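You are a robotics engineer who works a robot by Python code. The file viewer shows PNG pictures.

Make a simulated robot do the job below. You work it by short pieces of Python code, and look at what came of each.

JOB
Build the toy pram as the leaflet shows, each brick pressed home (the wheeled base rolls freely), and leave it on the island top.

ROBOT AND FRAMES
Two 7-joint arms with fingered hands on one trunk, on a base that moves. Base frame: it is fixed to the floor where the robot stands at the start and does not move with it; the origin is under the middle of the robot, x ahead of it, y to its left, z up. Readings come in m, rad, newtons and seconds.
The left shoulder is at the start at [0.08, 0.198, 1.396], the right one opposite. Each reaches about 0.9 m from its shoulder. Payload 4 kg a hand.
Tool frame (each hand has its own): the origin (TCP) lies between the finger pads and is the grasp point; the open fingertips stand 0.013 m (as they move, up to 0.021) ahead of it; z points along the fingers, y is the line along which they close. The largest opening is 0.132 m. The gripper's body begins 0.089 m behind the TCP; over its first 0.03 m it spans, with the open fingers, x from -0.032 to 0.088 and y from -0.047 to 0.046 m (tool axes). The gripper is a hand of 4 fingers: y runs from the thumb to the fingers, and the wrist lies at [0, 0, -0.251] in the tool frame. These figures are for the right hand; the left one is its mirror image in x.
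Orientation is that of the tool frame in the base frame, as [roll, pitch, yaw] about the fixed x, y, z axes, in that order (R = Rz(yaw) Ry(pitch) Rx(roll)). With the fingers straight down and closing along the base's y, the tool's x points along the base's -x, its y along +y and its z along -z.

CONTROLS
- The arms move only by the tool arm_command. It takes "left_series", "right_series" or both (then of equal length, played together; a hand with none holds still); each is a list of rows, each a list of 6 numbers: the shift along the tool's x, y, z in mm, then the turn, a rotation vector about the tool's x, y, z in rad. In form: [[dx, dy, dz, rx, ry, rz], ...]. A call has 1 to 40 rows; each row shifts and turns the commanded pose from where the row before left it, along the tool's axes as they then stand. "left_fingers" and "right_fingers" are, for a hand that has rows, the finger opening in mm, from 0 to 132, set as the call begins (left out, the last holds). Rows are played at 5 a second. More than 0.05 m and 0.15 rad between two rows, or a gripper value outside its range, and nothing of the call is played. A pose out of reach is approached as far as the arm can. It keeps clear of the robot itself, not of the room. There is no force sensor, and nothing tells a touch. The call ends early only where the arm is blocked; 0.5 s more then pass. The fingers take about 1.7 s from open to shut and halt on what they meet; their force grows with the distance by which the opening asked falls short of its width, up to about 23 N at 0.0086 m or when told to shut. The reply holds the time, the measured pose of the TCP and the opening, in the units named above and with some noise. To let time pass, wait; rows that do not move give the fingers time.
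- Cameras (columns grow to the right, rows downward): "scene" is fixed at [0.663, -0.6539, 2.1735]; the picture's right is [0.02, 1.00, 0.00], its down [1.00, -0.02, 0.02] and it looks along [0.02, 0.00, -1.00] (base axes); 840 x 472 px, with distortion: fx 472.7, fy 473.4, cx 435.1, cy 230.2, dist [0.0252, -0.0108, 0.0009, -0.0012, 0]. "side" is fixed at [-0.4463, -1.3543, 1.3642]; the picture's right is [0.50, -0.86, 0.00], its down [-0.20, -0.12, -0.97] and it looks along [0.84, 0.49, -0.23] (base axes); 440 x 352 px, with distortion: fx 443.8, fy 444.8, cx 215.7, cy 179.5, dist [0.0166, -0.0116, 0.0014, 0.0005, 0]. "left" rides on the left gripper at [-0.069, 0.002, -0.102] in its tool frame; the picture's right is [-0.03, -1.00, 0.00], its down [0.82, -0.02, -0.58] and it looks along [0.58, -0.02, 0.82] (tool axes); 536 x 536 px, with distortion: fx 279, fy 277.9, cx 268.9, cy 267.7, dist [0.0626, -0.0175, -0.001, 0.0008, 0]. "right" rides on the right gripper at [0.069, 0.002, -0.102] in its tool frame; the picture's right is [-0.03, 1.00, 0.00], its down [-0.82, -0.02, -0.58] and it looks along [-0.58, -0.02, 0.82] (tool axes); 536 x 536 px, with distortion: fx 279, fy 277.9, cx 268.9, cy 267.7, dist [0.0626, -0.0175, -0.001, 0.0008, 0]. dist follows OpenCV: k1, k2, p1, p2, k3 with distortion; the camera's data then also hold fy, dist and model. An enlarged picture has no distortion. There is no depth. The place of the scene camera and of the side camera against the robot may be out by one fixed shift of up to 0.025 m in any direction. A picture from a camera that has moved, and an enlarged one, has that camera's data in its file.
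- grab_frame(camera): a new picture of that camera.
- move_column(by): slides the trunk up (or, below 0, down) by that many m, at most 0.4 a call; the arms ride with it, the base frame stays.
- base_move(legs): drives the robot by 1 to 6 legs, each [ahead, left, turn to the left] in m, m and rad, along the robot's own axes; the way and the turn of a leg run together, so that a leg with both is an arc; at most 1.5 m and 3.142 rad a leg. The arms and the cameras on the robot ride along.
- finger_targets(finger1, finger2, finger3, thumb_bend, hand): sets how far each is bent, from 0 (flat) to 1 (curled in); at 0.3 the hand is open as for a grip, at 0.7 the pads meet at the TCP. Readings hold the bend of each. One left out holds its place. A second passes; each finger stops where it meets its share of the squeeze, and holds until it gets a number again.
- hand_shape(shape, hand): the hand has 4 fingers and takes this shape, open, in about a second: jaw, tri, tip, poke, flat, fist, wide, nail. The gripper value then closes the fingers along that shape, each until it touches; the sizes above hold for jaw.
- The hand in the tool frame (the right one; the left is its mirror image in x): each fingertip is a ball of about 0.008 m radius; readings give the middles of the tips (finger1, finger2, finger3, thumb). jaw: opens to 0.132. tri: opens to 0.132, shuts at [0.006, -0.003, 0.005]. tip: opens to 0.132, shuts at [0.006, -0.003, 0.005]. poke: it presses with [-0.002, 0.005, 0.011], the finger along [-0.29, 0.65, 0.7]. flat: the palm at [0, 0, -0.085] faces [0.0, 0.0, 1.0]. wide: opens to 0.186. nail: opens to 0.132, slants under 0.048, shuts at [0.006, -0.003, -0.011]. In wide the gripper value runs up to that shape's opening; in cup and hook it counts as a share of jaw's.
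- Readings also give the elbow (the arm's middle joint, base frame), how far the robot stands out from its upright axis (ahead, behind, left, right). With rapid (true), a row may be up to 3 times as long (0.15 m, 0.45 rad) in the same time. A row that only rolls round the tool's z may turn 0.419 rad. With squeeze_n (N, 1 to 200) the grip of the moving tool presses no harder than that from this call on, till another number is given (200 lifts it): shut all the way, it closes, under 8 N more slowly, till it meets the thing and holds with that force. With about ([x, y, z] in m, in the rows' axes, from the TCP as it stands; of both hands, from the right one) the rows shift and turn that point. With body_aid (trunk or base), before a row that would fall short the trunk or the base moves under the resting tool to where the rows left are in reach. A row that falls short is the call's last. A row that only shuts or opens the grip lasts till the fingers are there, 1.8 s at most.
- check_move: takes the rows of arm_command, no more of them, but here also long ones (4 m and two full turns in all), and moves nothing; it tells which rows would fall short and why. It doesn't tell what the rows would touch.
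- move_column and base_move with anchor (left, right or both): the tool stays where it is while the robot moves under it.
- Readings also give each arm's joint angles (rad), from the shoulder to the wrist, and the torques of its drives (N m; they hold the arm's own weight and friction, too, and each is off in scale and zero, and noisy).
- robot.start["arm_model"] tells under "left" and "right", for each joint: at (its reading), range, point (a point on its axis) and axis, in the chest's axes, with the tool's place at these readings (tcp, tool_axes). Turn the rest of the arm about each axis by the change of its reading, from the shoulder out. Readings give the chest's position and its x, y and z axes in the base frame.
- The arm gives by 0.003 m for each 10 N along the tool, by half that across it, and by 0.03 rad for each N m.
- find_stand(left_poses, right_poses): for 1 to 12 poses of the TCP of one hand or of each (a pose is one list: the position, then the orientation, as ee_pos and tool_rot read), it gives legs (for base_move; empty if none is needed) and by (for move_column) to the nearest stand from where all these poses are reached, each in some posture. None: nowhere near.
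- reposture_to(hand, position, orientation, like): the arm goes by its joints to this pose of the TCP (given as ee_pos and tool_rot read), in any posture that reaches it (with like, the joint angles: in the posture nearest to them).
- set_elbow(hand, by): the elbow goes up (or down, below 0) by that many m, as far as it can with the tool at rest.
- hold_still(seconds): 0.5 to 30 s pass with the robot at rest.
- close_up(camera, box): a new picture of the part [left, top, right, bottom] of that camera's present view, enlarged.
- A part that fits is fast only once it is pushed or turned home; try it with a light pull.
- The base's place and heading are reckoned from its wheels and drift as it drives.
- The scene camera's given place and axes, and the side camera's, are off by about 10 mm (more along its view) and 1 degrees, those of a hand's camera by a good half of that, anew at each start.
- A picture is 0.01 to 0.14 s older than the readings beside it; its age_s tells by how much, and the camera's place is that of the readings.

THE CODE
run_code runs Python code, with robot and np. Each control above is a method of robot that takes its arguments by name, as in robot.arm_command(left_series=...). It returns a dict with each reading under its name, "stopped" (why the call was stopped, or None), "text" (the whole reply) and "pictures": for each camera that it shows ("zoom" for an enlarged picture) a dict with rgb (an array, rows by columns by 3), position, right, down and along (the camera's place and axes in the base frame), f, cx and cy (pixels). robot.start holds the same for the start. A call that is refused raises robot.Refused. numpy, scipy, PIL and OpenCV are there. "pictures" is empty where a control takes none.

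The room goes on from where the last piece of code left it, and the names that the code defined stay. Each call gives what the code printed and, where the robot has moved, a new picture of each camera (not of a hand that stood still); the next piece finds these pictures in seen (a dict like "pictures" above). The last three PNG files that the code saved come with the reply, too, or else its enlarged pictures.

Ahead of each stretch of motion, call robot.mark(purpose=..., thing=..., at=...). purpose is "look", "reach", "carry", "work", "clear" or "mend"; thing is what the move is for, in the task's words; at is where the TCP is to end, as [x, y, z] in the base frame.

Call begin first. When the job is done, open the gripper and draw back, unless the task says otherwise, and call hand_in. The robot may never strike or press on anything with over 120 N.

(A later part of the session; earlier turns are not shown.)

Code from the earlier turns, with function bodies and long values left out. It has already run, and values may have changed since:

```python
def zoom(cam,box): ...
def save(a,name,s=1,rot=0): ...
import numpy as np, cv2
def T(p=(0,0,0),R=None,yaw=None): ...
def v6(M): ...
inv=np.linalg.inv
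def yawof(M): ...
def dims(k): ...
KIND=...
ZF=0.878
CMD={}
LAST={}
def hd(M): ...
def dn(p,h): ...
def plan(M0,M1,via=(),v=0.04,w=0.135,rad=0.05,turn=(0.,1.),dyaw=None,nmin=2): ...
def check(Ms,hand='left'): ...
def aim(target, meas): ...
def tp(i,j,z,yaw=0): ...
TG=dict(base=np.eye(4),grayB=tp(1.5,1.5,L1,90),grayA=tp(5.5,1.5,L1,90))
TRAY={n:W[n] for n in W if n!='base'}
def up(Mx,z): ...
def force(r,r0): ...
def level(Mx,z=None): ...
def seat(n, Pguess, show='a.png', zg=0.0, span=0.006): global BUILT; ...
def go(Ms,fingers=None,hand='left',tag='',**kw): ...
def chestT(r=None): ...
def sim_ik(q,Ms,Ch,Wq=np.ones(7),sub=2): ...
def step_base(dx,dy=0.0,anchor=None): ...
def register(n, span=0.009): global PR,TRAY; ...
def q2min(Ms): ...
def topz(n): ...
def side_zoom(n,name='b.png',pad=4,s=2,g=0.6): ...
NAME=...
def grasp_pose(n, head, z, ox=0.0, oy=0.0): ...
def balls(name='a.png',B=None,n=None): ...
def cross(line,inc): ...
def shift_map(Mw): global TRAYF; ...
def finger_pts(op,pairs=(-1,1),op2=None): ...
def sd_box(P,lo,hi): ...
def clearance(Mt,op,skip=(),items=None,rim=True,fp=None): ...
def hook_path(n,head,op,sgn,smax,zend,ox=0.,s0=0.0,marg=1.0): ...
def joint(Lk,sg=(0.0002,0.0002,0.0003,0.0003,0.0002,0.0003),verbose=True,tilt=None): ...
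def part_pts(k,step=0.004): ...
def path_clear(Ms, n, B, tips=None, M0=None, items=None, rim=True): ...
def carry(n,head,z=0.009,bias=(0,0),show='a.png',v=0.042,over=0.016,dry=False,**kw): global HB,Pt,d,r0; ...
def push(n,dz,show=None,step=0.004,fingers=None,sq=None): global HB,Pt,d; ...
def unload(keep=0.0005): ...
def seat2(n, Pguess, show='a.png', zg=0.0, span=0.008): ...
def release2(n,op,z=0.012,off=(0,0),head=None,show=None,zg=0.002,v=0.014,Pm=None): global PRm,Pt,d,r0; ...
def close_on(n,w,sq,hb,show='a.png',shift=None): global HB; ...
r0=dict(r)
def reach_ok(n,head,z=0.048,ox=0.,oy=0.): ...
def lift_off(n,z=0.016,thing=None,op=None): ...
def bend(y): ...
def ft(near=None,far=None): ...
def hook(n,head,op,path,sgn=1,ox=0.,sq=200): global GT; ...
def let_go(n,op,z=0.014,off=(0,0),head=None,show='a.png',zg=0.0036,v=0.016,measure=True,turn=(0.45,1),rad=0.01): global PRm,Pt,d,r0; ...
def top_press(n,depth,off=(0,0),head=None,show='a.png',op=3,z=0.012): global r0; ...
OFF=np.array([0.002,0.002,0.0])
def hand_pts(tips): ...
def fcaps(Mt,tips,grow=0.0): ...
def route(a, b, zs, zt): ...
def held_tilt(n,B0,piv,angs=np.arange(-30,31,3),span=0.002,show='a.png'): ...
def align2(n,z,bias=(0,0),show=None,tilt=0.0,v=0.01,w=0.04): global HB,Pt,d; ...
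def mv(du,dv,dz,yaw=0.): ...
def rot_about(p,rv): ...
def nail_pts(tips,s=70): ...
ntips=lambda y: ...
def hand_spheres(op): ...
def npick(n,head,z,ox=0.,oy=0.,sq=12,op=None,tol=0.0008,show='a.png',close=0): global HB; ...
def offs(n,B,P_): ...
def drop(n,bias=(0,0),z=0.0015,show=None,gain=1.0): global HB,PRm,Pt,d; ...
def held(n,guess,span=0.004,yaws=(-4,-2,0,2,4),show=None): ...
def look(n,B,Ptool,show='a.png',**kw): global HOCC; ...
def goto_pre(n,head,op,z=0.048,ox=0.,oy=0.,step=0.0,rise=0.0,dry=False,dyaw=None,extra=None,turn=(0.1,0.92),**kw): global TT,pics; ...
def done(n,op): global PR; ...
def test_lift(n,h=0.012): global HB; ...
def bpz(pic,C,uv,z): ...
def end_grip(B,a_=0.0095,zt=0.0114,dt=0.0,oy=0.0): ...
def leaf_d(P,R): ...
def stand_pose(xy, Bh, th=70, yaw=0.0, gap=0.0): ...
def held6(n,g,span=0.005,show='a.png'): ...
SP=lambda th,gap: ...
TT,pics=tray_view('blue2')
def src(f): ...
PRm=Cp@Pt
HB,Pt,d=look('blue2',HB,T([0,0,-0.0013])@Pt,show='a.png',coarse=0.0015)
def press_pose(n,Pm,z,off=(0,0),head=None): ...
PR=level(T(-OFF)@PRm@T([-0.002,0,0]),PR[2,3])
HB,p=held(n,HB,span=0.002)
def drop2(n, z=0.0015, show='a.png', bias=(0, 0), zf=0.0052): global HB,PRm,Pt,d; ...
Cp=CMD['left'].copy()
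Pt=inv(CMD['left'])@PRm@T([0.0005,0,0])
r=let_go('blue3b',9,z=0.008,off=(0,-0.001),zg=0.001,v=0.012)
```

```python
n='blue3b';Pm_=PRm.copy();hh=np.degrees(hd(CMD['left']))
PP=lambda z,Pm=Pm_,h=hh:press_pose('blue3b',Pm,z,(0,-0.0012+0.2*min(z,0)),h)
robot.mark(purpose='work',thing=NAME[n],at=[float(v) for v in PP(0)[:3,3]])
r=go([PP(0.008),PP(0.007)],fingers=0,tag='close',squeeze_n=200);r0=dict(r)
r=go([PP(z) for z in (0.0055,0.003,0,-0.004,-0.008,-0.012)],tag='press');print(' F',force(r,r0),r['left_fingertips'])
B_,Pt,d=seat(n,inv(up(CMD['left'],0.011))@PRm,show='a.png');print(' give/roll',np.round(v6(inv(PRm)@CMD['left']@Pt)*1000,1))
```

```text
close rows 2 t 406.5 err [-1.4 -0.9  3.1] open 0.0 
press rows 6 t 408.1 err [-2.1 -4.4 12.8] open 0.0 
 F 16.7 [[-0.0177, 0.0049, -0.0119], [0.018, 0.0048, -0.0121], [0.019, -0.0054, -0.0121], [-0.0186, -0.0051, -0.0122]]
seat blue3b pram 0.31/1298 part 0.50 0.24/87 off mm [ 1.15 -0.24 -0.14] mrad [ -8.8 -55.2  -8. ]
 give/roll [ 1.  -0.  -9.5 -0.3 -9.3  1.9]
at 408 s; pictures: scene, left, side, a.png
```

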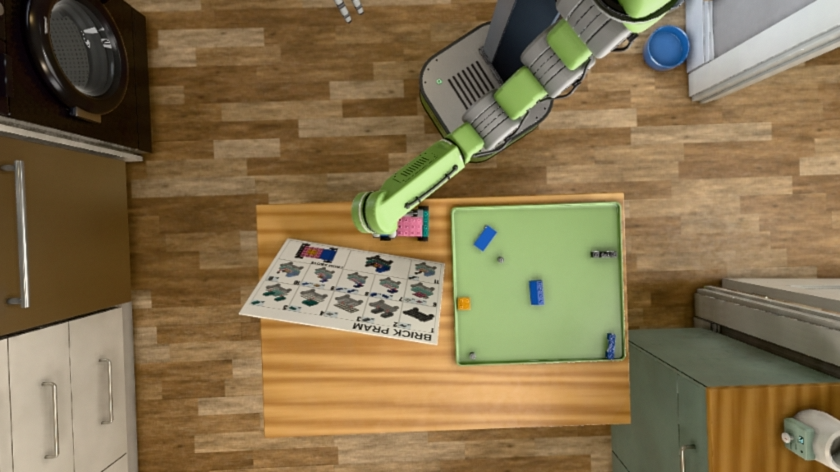

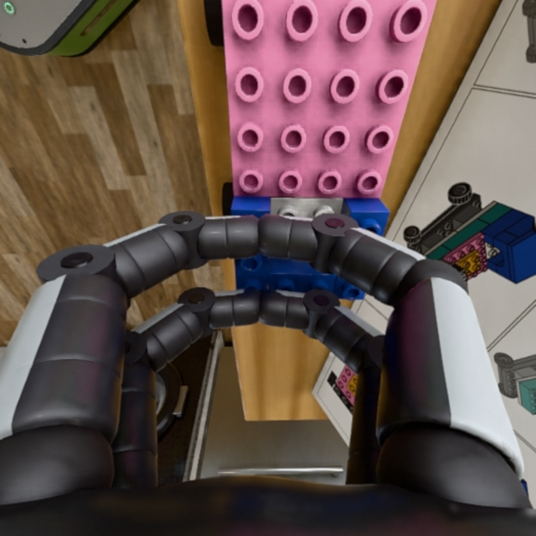

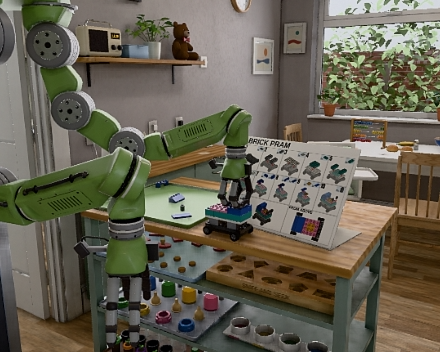

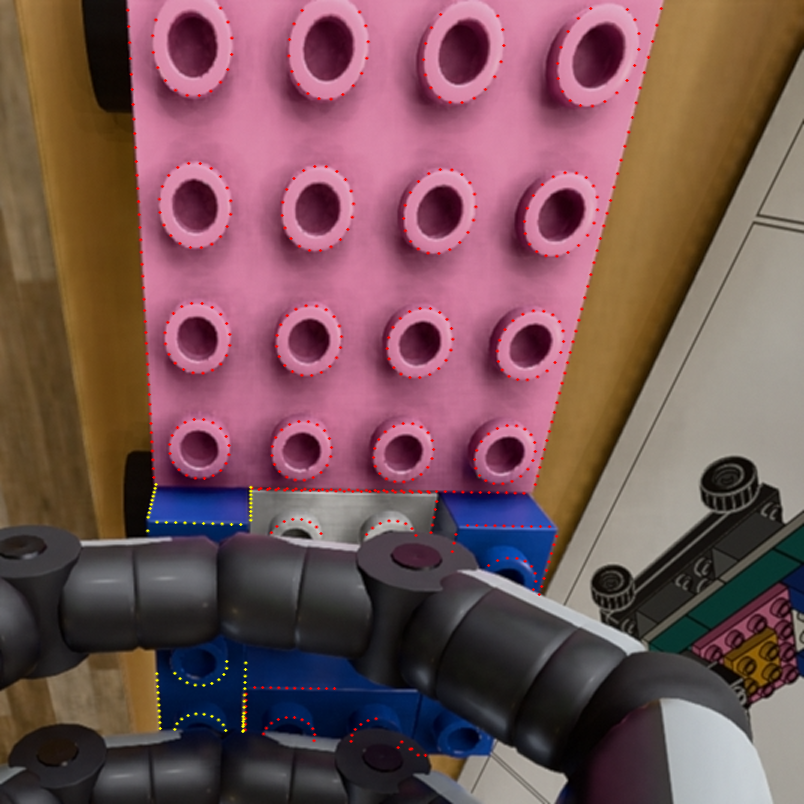

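```python
PP=lambda z,Pm=Pm_,h=hh:press_pose('blue3b',Pm,z,(0,-0.0012+0.2*min(z,0)),h)
r=lift_off('blue3b',z=0.004)
robot.mark(purpose='clear',thing=NAME['blue3b'],at=[float(v) for v in PP(0.018)[:3,3]])
r=go([PP(0.011),PP(0.018)],fingers=30,tag='rise',squeeze_n=200)
B_,Pt,d=seat2('blue3b',inv(CMD['left'])@PRm,show='a.png')
PRm=level(CMD['left']@Pt);PR=level(T(-OFF)@PRm,PR[2,3])
side_zoom('blue3b',s=2,pad=8)
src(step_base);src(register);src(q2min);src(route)
```

```text
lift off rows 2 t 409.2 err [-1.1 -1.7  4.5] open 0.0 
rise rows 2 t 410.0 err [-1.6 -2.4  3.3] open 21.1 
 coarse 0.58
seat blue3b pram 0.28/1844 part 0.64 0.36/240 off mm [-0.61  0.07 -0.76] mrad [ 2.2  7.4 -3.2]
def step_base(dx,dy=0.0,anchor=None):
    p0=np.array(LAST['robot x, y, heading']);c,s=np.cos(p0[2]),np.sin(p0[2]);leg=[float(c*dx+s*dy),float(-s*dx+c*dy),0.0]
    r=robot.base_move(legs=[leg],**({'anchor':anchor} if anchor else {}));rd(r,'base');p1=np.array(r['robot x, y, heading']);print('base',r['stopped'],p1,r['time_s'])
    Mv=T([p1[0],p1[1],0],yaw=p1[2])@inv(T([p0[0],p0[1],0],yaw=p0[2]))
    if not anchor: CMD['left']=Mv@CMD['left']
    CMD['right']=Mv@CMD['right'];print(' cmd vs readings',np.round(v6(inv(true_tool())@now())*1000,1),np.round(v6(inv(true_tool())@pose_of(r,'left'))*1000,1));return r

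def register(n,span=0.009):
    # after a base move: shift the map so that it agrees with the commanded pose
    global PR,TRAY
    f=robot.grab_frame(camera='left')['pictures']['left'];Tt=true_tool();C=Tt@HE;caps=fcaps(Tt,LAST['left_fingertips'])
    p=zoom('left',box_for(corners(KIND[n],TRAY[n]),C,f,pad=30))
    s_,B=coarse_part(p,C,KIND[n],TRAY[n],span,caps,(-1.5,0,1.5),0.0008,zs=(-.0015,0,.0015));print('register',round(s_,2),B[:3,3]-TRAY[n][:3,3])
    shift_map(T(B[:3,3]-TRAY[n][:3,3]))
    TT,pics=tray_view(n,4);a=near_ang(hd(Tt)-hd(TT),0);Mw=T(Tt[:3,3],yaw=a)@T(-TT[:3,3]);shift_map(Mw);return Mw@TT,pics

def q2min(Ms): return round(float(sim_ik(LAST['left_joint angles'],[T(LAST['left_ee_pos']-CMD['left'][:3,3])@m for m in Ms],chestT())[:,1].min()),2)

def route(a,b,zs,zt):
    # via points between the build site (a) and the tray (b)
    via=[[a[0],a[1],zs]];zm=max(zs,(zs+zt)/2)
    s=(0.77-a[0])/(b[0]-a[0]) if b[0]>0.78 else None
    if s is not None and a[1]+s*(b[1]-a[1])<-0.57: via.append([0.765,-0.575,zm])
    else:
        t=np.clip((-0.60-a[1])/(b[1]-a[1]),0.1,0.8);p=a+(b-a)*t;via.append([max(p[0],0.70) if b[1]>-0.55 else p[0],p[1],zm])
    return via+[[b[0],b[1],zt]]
at 410 s; pictures: scene, left, side, a.png, b.png
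```

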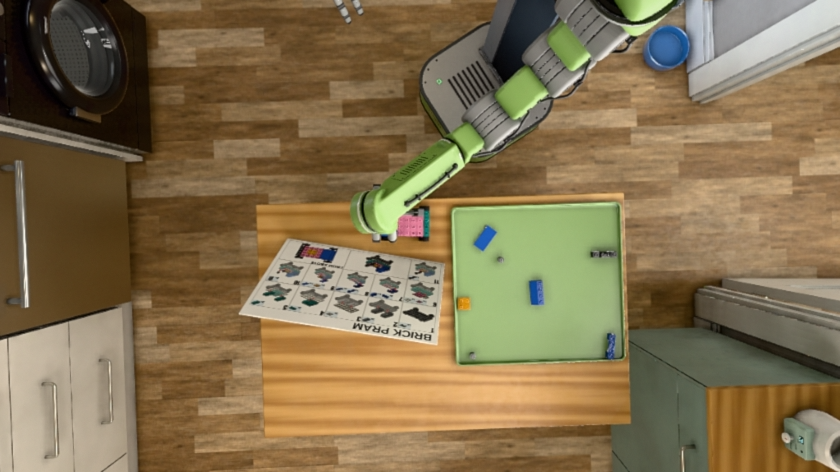

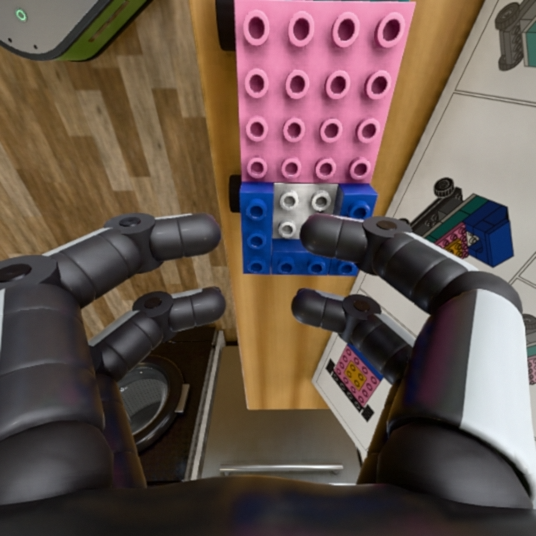

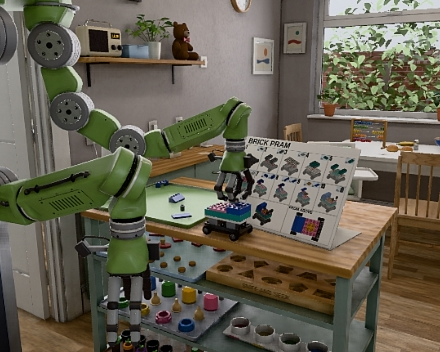

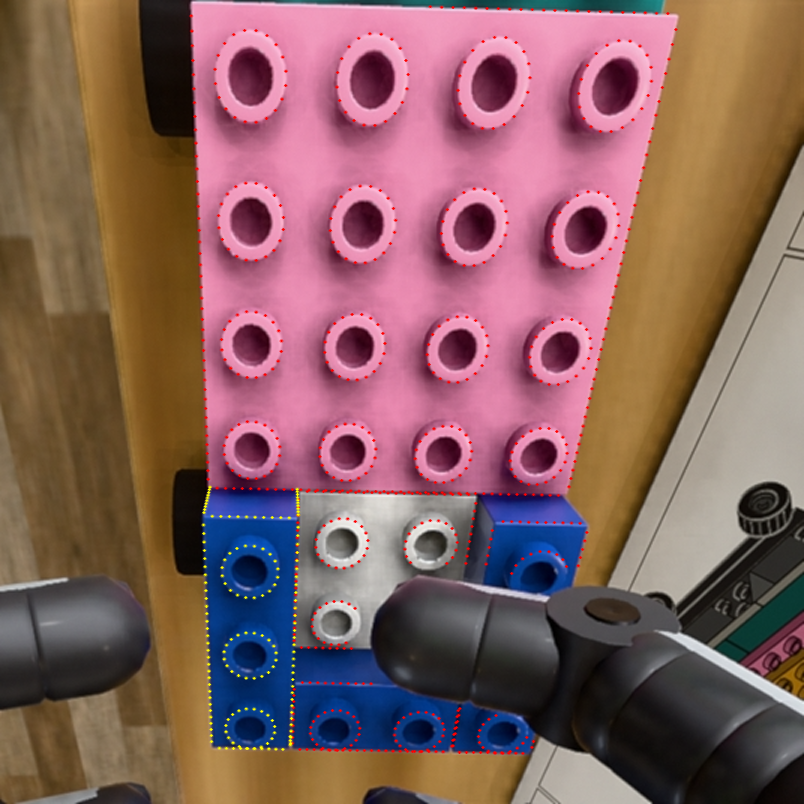

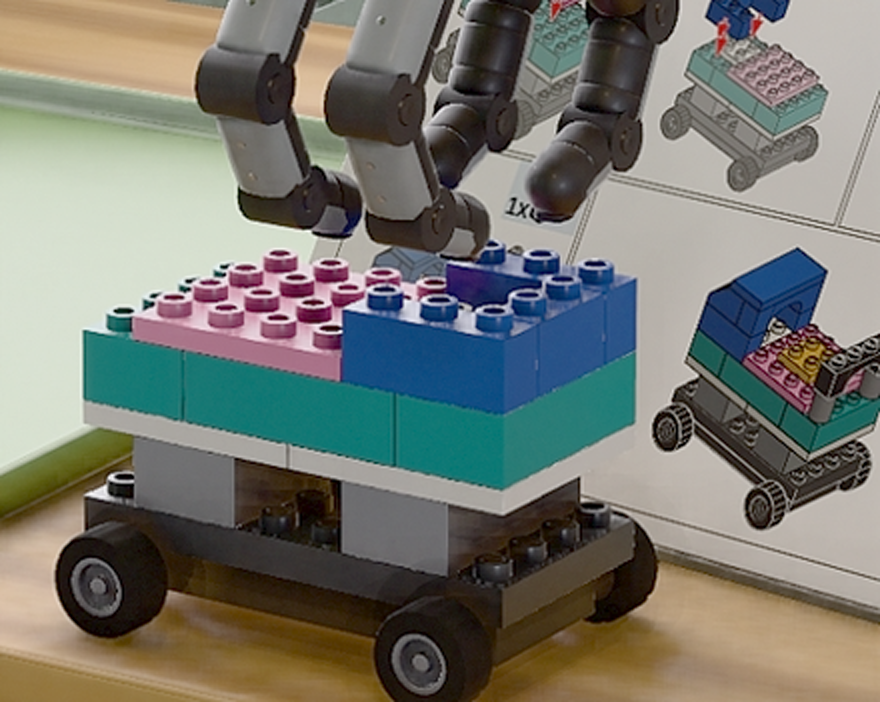

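```python
n='bluearch'
print(clearance(grasp_pose(n,171,0.015),0,skip=(n,),fp=nail_pts(ntips(0.022))))
for st in (0,0.06,0.10):
    Ms=goto_pre(n,171,30,z=0.048,step=st,dry=True);print(st,check(Ms+[up(Ms[-1],-0.035)],'left')[:420])
print(LAST['robot x, y, heading'],{k:v for k,v in LAST.items() if 'stand' in k or 'column' in k or 'chest' in k})
```

```text
{}
rows 20 leaflet 0.065 q2 -0.55 heading 171.5
 gaps []
0 left hand would fall short: row 17, 18, 19, 20, 21 (row 17: the arm is stretched; short by 0.032 m and 0.07 rad; no clear posture reaches the last pose from here; it does with the base 0.0 m ahead and 0.1 to the left and the trunk moved by -0.15; with body_aid the robot looks for a place from which the rows are in reach)
left fingertips at the last pose, as now bent (base frame): [[1.005, -0.243, 0.907], [1.04, -0.25
rows 19 leaflet 0.066 q2 0.0 heading 171.5
 gaps []
0.06 left hand would fall short: row 18, 19, 20 (row 18: the arm is stretched; short by 0.024 m and 0.0 rad; the last pose is in reach with the trunk moved by -0.15 m; with body_aid the robot looks for a place from which the rows are in reach)
left fingertips at the last pose, as now bent (base frame): [[0.945, -0.244, 0.907], [0.98, -0.25, 0.907], [0.987, -0.204, 0.906], [0.95, -0.199, 0.905]]
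rows 19 leaflet 0.075 q2 -0.05 heading 171.5
 gaps []
0.1 every row is in reach
left fingertips at the last pose, as now bent (base frame): [[0.905, -0.243, 0.906], [0.94, -0.25, 0.906], [0.947, -0.204, 0.906], [0.91, -0.199, 0.905]]
[0.1548, -0.4197, -1.059] {'stands out': [0.617, 0.275, 0.325, 0.373], 'chest position': [0.1543, -0.425, 1.4275], 'chest axes': [[0.4895, -0.872, -0.0016], [0.872, 0.4895, 0.0001], [0.0007, -0.0014, 1.0]]}
at 410 s; pictures: scene, side
```

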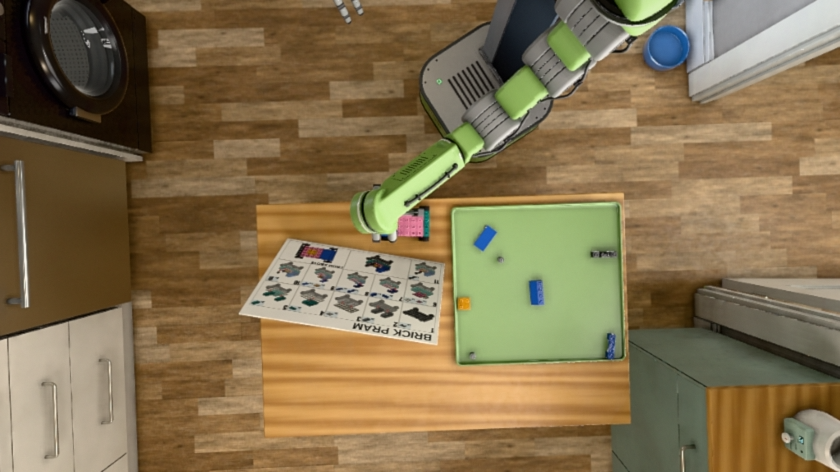

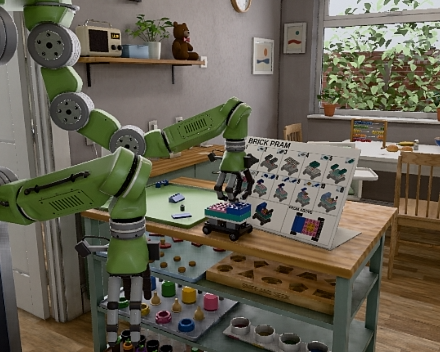

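```python
def simseq(poses,step):
    M0=CMD['left'];q=LAST['left_joint angles'];out=[]
    for name,P_ in poses:
        e=T([-step,0,0])@P_;a=M0[:3,3];b=e[:3,3];zs=max(a[2],b[2])+0.02
        dy=hd(e)-hd(M0);h0=np.degrees(hd(M0))%360;h1=np.degrees(hd(e))%360
        h0=h0-360 if h0>320 else h0;h1=h1-360 if h1>320 else h1
        Ms=plan(M0,e,[[a[0],a[1],zs],[b[0],b[1],zs]],rad=0.06,dyaw=np.radians(h1-h0))
        Q=sim_ik(q,[T(LAST['left_ee_pos']-CMD['left'][:3,3])@m for m in Ms],chestT());q=Q[-1];M0=e
        out.append((name,round(Q[:,1].min(),2),np.round(q,2).tolist()))
    for o in out: print(o)
site=lambda n,h,dz=0.02:dn((PR@TG[n])[:3,3]+[0,0,dz],np.radians(h))
L4=TG['blue2'][2,3];TG['round1']=tp(7,0,L4);TG['round2']=tp(7,3,L4);print(TG['round1'][:3,3],TG['round2'][:3,3],NAME)
seq=[('bluearch',grasp_pose('bluearch',171,0.016)),('site',site('bluearch',175)),('slope',grasp_pose('slope',91,0.016)),('site',site('slope',85)),('yellow',grasp_pose('yellow',178,0.006)),('site',site('yellow',85)),('tile',grasp_pose('tile',140,0.003)),('site',site('tile',175)),('round1',grasp_pose('round1',130,0.01)),('site',site('round1',85)),('round2',grasp_pose('round2',150,0.01)),('site',site('round2',175)),('blackarch',grasp_pose('blackarch',177,0.016)),('site',site('blackarch',175))]
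simseq(seq,0.10);print();simseq(seq[2:10],0.0)
for k in ('bluearch','slope','yellow','tile','blackarch'): print(k,np.degrees(yawof(TRAY[k])).round(1),np.degrees(yawof(TG[k])).round(1),dims(KIND[k]))
```

```text
[ 0.056  -0.024   0.0507] [0.056  0.024  0.0507] {'grayA': 'grey 2x4 brick', 'grayB': 'grey 2x4 brick', 'white1': 'white 4x4 plate', 'white2': 'white 4x4 plate', 'teal1': 'teal 2x4 brick', 'teal2': 'teal 2x4 brick', 'teal3': 'teal 2x4 brick', 'teal4': 'teal 2x4 brick', 'pink': 'pink 4x4 plate', 'white22': 'white 2x2 plate', 'blue3a': 'blue 1x3 brick', 'blue3b': 'blue 1x3 brick', 'blue2': 'blue 1x2 brick', 'bluearch': 'blue arch', 'slope': 'blue slope', 'yellow': 'yellow 2x2 plate', 'tile': 'blue tile', 'round1': 'round grey brick', 'round2': 'round grey brick', 'blackarch': 'black arch'}
('bluearch', np.float64(-0.07), [1.35, 1.06, -0.17, 0.42, 2.68, 1.55, 0.68])
('site', np.float64(-0.21), [-0.03, 0.22, 0.24, 1.62, 1.4, 3.31, 0.83])
('slope', np.float64(-0.34), [1.01, -0.12, 0.69, 1.17, 2.39, 2.15, -0.68])
('site', np.float64(-0.38), [-0.06, 0.08, 0.64, 1.25, 2.07, 2.61, -0.04])
('yellow', np.float64(0.02), [0.6, 0.37, 0.08, 1.26, 2.41, 2.11, 1.27])
('site', np.float64(-0.14), [0.03, -0.11, 0.68, 1.44, 2.01, 2.68, -0.18])
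('tile', np.float64(-0.49), [0.54, -0.25, 0.22, 1.86, 2.29, 2.31, 0.54])
('site', np.float64(-0.59), [-0.04, 0.02, 0.72, 1.29, 1.21, 3.51, 0.65])
('round1', np.float64(-0.49), [0.73, -0.18, 0.31, 1.71, 2.28, 2.33, 0.17])
('site', np.float64(-0.36), [0.14, -0.12, 0.59, 1.56, 1.97, 2.73, -0.34])
('round2', np.float64(-0.14), [0.72, 1.24, -0.28, 0.19, 2.76, 1.36, 1.01])
('site', np.float64(-4.91), [0.04, -3.68, 4.73, -0.61, 3.01, 0.51, 2.38])
('blackarch', np.float64(-4.01), [1.54, -4.01, 4.84, -0.44, 3.03, 0.44, 0.93])
('site', np.float64(-3.98), [0.09, -3.65, 4.76, -0.62, 2.99, 0.57, 2.31])

('slope', np.float64(-0.01), [1.02, 0.37, 0.37, 0.89, 2.48, 1.99, -0.6])
('site', np.float64(0.05), [0.12, 0.32, 0.49, 1.1, 2.18, 2.46, -0.11])
('yellow', np.float64(0.31), [0.68, 0.86, -0.11, 0.68, 2.61, 1.72, 1.39])
('site', np.float64(0.13), [0.22, 0.13, 0.55, 1.27, 2.12, 2.55, -0.27])
('tile', np.float64(-0.15), [0.67, 0.01, 0.24, 1.55, 2.33, 2.26, 0.45])
('site', np.float64(-0.19), [0.15, 0.44, 0.18, 1.42, 1.22, 3.5, 0.48])
('round1', np.float64(-0.03), [0.8, 0.16, 0.21, 1.41, 2.35, 2.23, 0.16])
('site', np.float64(0.03), [0.32, 0.16, 0.43, 1.38, 2.08, 2.59, -0.4])
bluearch -8.5 90.0 (0.03188, 0.00788, 0.0191)
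slope 1.4 -90.0 (0.03188, 0.015880000000000002, 0.0191)
yellow 87.7 0.0 (0.015880000000000002, 0.015880000000000002, 0.0063)
tile 140.3 90.0 (0.03188, 0.015880000000000002, 0.0063)
blackarch 87.0 90.0 (0.03188, 0.00788, 0.0191)
at 410 s; pictures: none, as the robot has not moved
```

```python
r=goto_pre('bluearch',171,24,z=0.050,step=0.10)
print(TRAY['bluearch'][:3,3],np.degrees(yawof(TRAY['bluearch'])),PR[:3,3])
B,p=held('bluearch',inv(TT)@TRAY['bluearch'],span=0.002);balls('a.png',B,'bluearch');print(np.round(B[:3,0],3),np.round(B[:3,2],3))
```

```text
rows 19 leaflet 0.077 q2 -0.05 heading 171.5
 gaps []
pre bluearch rows 19 t 414.5 err [-2.9 -0.5  0.7] open 23.9 
base None [ 0.2564 -0.4215 -1.061 ] 416.2
 cmd vs readings [-0.1 -6.6  3.7 -4.9 -4.1 -7.3] [ 1.4 -6.2  3.6 -4.6 -4.  -5.6]
register 0.51 [-0.0004 -0.0066  0.0015]
tray view ['bluearch'] score 0.52 fit 0.43 true-cmd [-0.4 -2.6 -3.5] [-3.1 -4.3 -4.2] part moved [ 0.  -0.  -0.3]
[ 1.0249 -0.2313  0.8865] -8.712741947326846 [ 0.6629 -0.7507  0.907 ]
held bluearch score 0.64 fit 0.37 N 345 pos [-3.3  2.8 44.9] vs guess [ 0.   0.3  0.1 14.8 -4.7  1.4]
[ 1.     0.001 -0.009] [-0.009  0.018 -1.   ]
at 416 s; pictures: scene, right, left, side, n.png, a.png
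```

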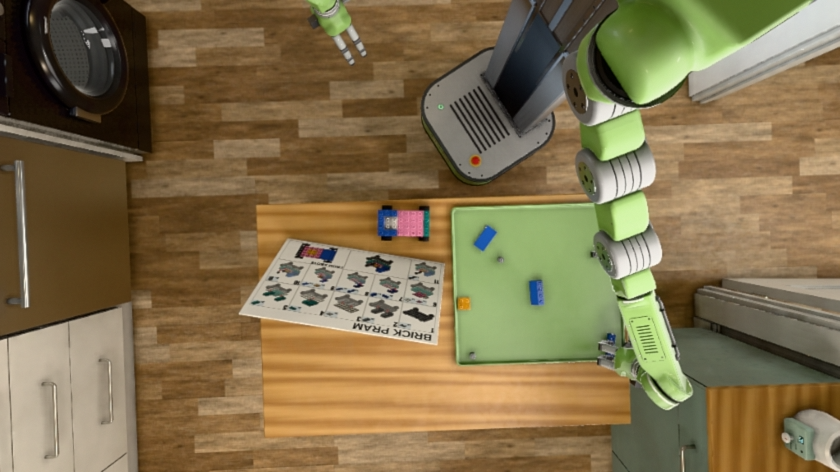

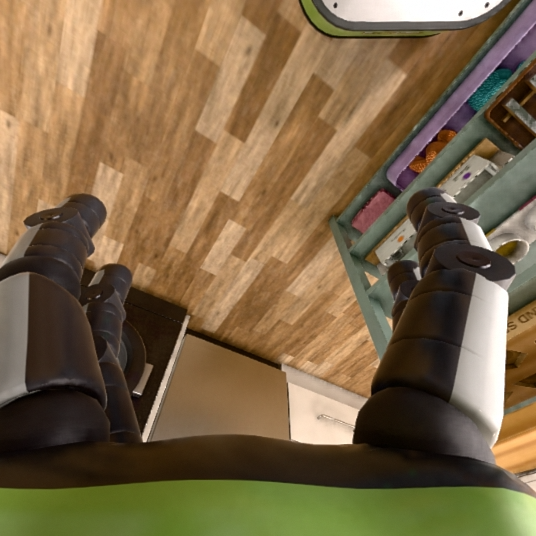

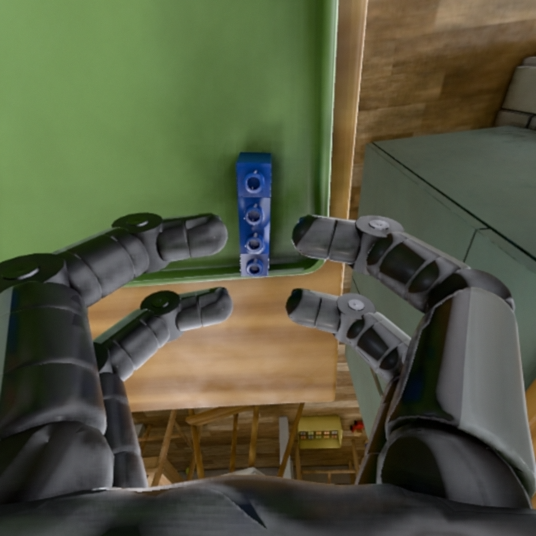

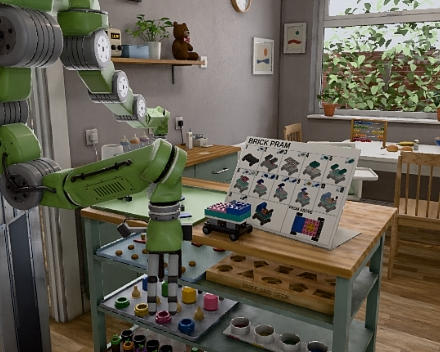

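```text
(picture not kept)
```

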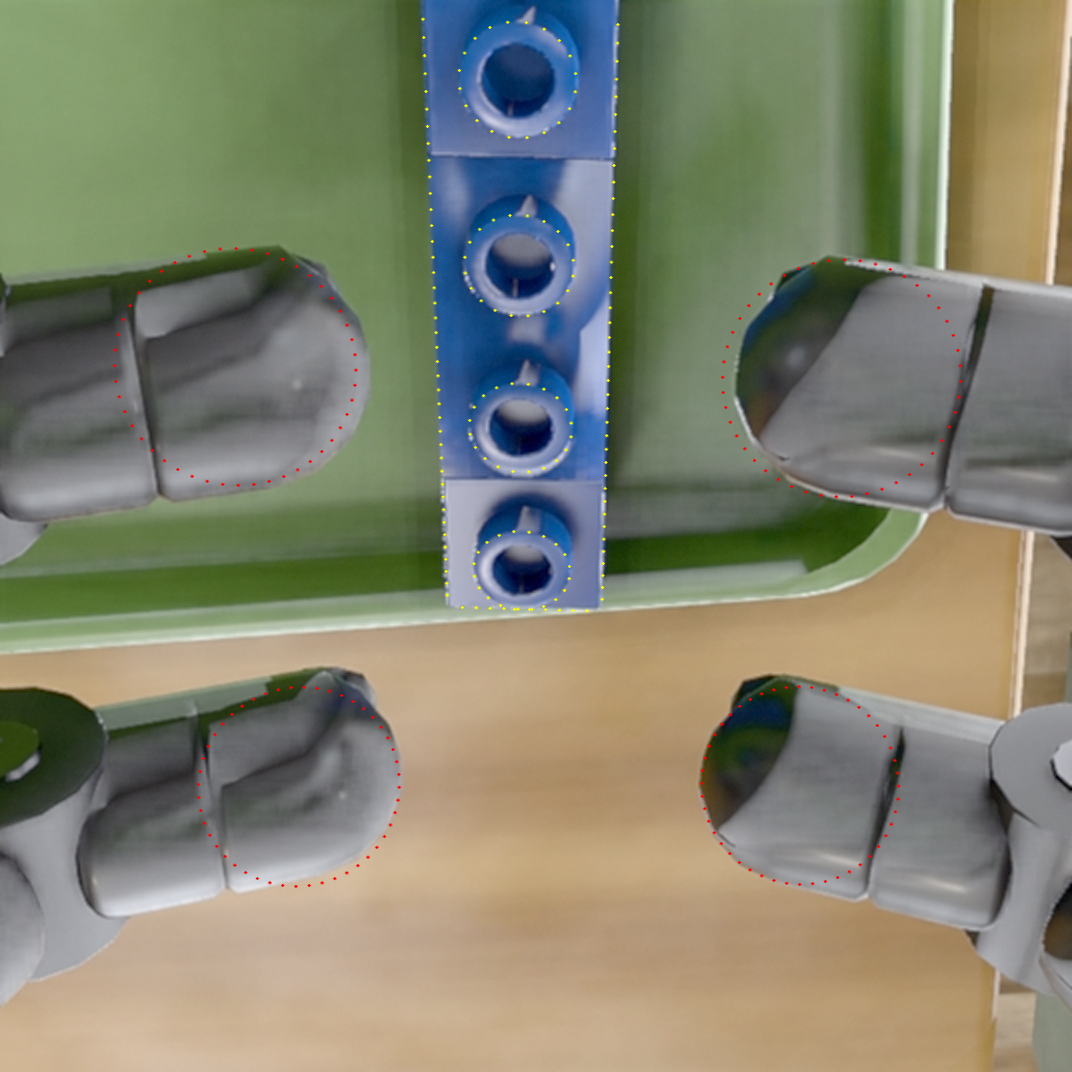

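```python
print(ZF,OFF);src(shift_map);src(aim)
r=npick('bluearch',171,0.015,sq=12,op=None)
test_lift('bluearch');print(np.round(HB[:3,3]*1000,1))
```

```text
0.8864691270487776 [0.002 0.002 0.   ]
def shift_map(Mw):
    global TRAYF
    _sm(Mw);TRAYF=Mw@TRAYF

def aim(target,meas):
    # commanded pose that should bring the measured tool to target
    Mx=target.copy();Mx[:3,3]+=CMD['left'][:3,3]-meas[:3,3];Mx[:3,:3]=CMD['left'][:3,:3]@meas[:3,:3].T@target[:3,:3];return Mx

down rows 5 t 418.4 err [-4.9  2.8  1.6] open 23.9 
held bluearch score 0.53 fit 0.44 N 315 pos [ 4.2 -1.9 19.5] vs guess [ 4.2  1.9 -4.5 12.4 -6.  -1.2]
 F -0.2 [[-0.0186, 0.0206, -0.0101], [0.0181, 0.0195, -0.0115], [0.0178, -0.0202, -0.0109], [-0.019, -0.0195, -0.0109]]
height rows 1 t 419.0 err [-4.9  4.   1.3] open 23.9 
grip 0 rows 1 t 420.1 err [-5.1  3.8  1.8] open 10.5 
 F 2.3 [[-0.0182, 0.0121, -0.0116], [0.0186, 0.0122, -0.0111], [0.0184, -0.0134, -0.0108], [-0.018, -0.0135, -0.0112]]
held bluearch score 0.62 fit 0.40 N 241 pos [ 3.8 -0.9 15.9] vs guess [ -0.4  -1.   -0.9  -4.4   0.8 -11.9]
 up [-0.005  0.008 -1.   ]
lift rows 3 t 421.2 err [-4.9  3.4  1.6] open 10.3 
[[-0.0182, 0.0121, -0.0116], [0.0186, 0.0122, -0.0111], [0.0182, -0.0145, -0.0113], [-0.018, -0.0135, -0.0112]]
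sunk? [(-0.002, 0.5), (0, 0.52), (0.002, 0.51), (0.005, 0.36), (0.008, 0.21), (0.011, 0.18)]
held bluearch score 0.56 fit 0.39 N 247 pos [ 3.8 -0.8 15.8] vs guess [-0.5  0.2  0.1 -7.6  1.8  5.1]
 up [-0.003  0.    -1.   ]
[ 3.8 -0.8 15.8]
at 421 s; pictures: scene, right, left, side, a.png
```

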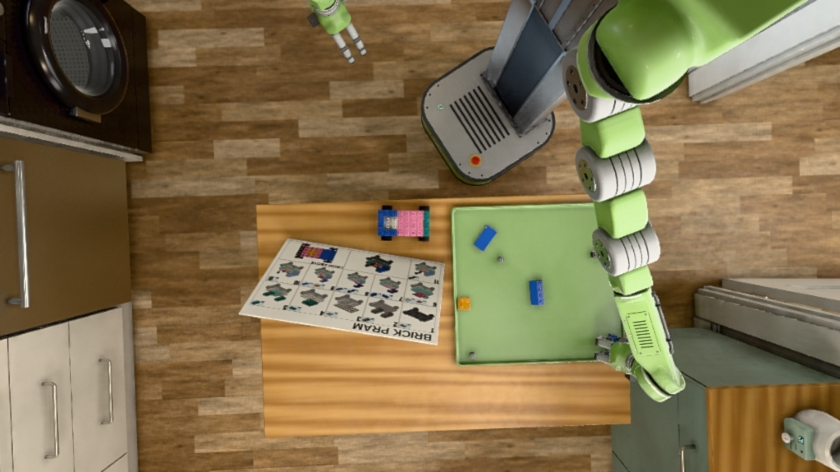

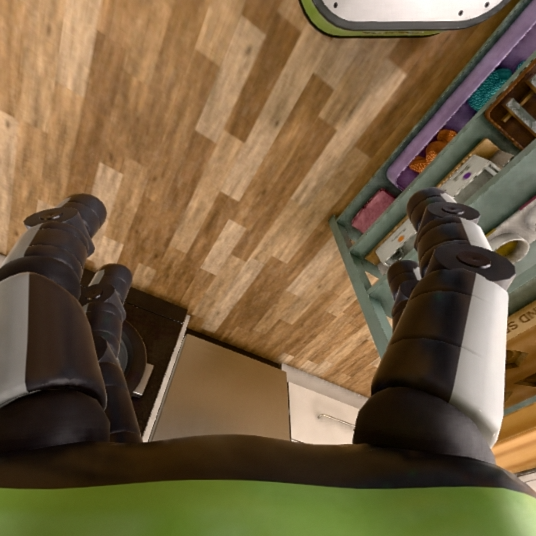

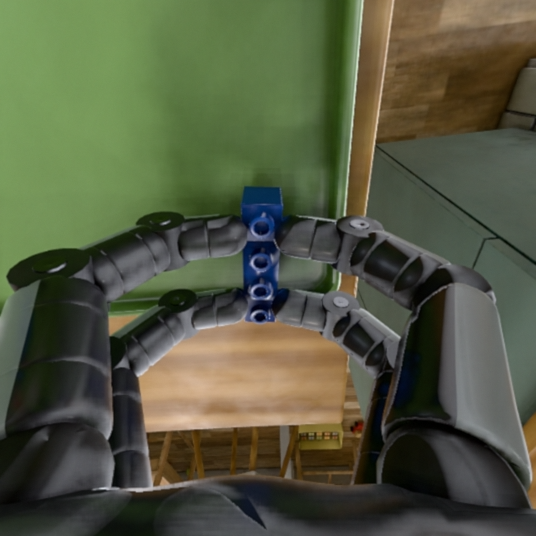

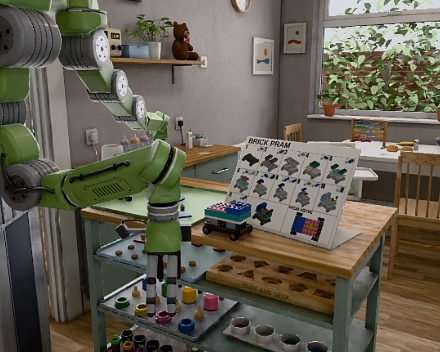

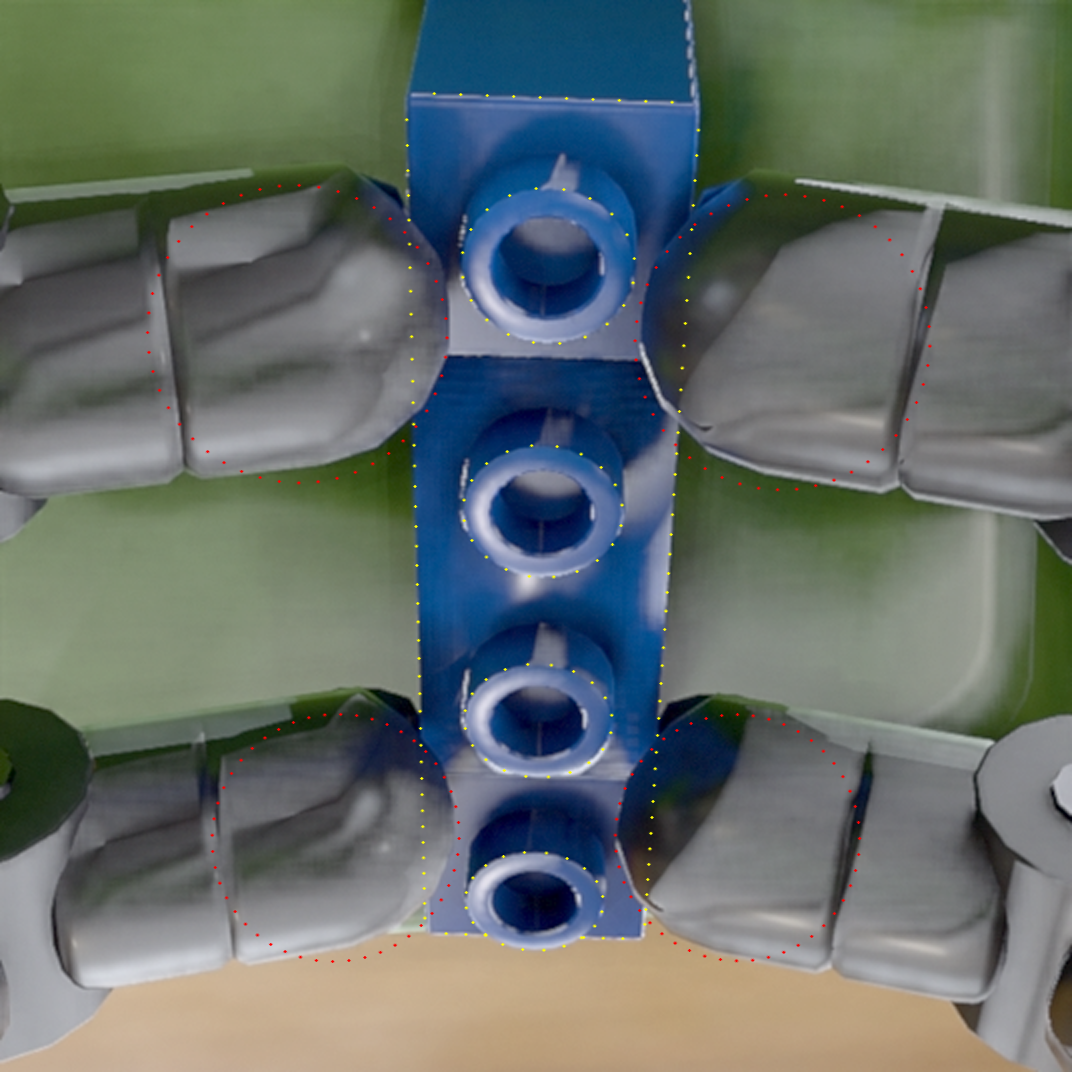

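```python
shift_map(T([0.003,0.002,-0.0045]));print(ZF,PR[:3,3])
Ms=carry('bluearch',175,z=0.014,bias=(0,0),dry=True);print(check(Ms,'left')[:100])
r=carry('bluearch',175,z=0.014,bias=(0,0));print(np.round(d*1000,2),np.round(HB[:3,2],3))
```

```text
0.8819691270487776 [ 0.6659 -0.7487  0.9025]
scene pram: score 0.67 fit 0.28/2672 [ 0.667  -0.7479  0.9025] 85.09
rows 19 leaflet 0.078 q2 -0.37 heading 175.5
 gaps []
every row is in reach
left fingertips at the last pose, as now bent (base frame): [[0.644, -0.78, 1.
scene pram: score 0.64 fit 0.29/2676 [ 0.6671 -0.7479  0.9025] 85.09
rows 19 leaflet 0.078 q2 -0.37 heading 175.5
 gaps []
hover bluearch rows 19 t 426.2 err [-0.5  0.8  4.2] open 9.4 
held bluearch score 0.63 fit 0.40 N 234 pos [ 4.  -0.6 16. ] vs guess [ 0.2 -0.2 -0.2 -8.3  3.6  1.2]
pram 0.65 fit 0.41/1990 sd [0.09 0.06 0.08] | OFF mm [ 1.82  0.87 15.48] mrad [ 2.8 12.9 -1.9]
   JOINT mm [ 1.76  1.43 16.04] mrad [11.3 14.6 -1.9]
 true-cmd [-2.8  0.2  1.5]
[ 1.79  1.15 15.76  7.05 13.75 -1.88] [ 0.004 -0.009 -1.   ]
at 426 s; pictures: scene, left, side, a.png
```

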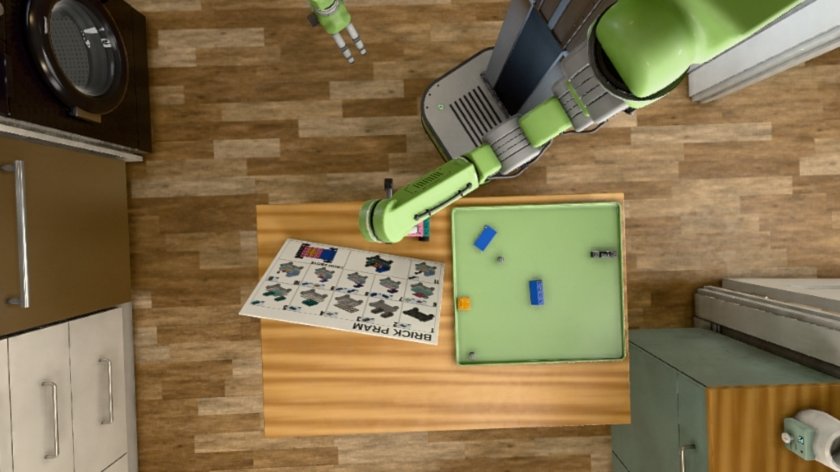

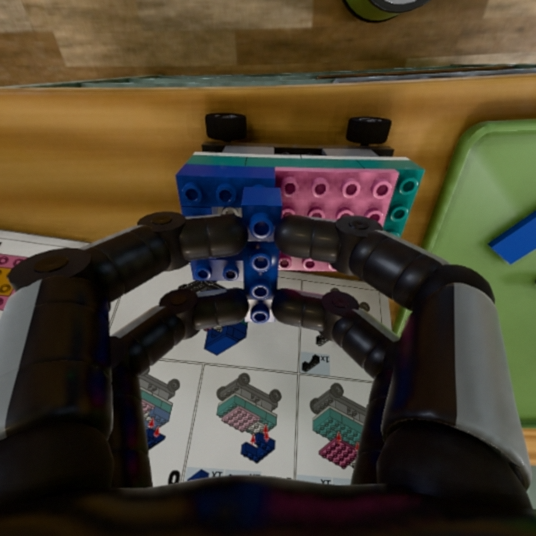

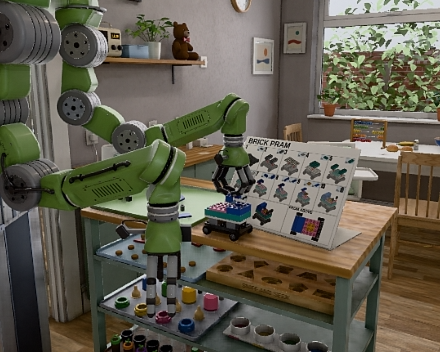

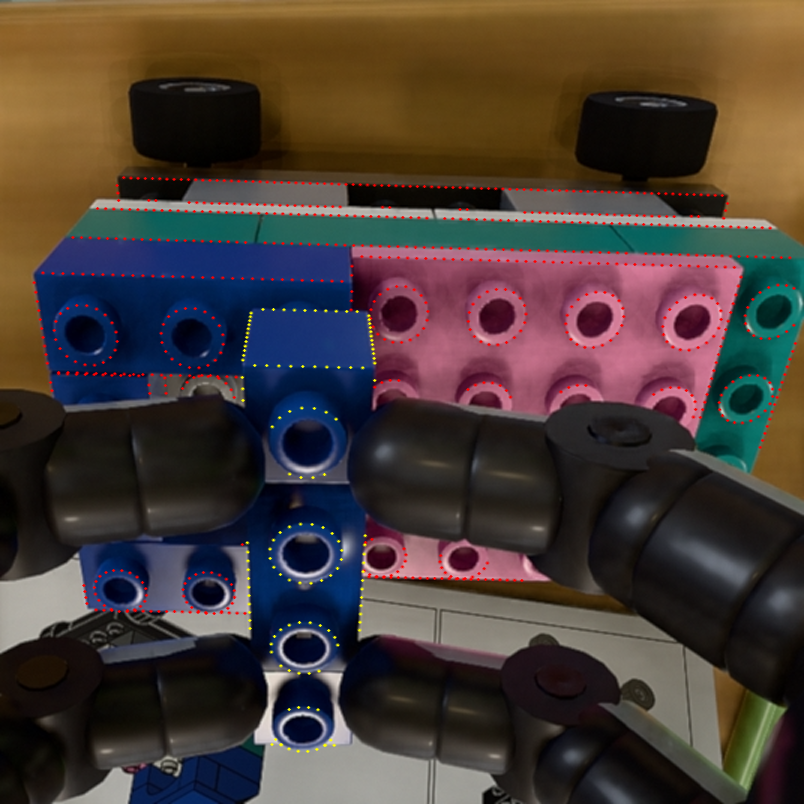

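```python
a=zoom('scene',[300,255,400,311]);save(np.rot90(a['rgb'],2).copy(),'a.png',1.8)
a=zoom('scene',[270,235,370,291]);save(np.rot90(a['rgb'],2).copy(),'b.png',1.8)
a=zoom('scene',[350,245,450,301]);save(np.rot90(a['rgb'],2).copy(),'c.png',1.8)
```

```text
at 426 s; pictures: a.png, b.png, c.png
```

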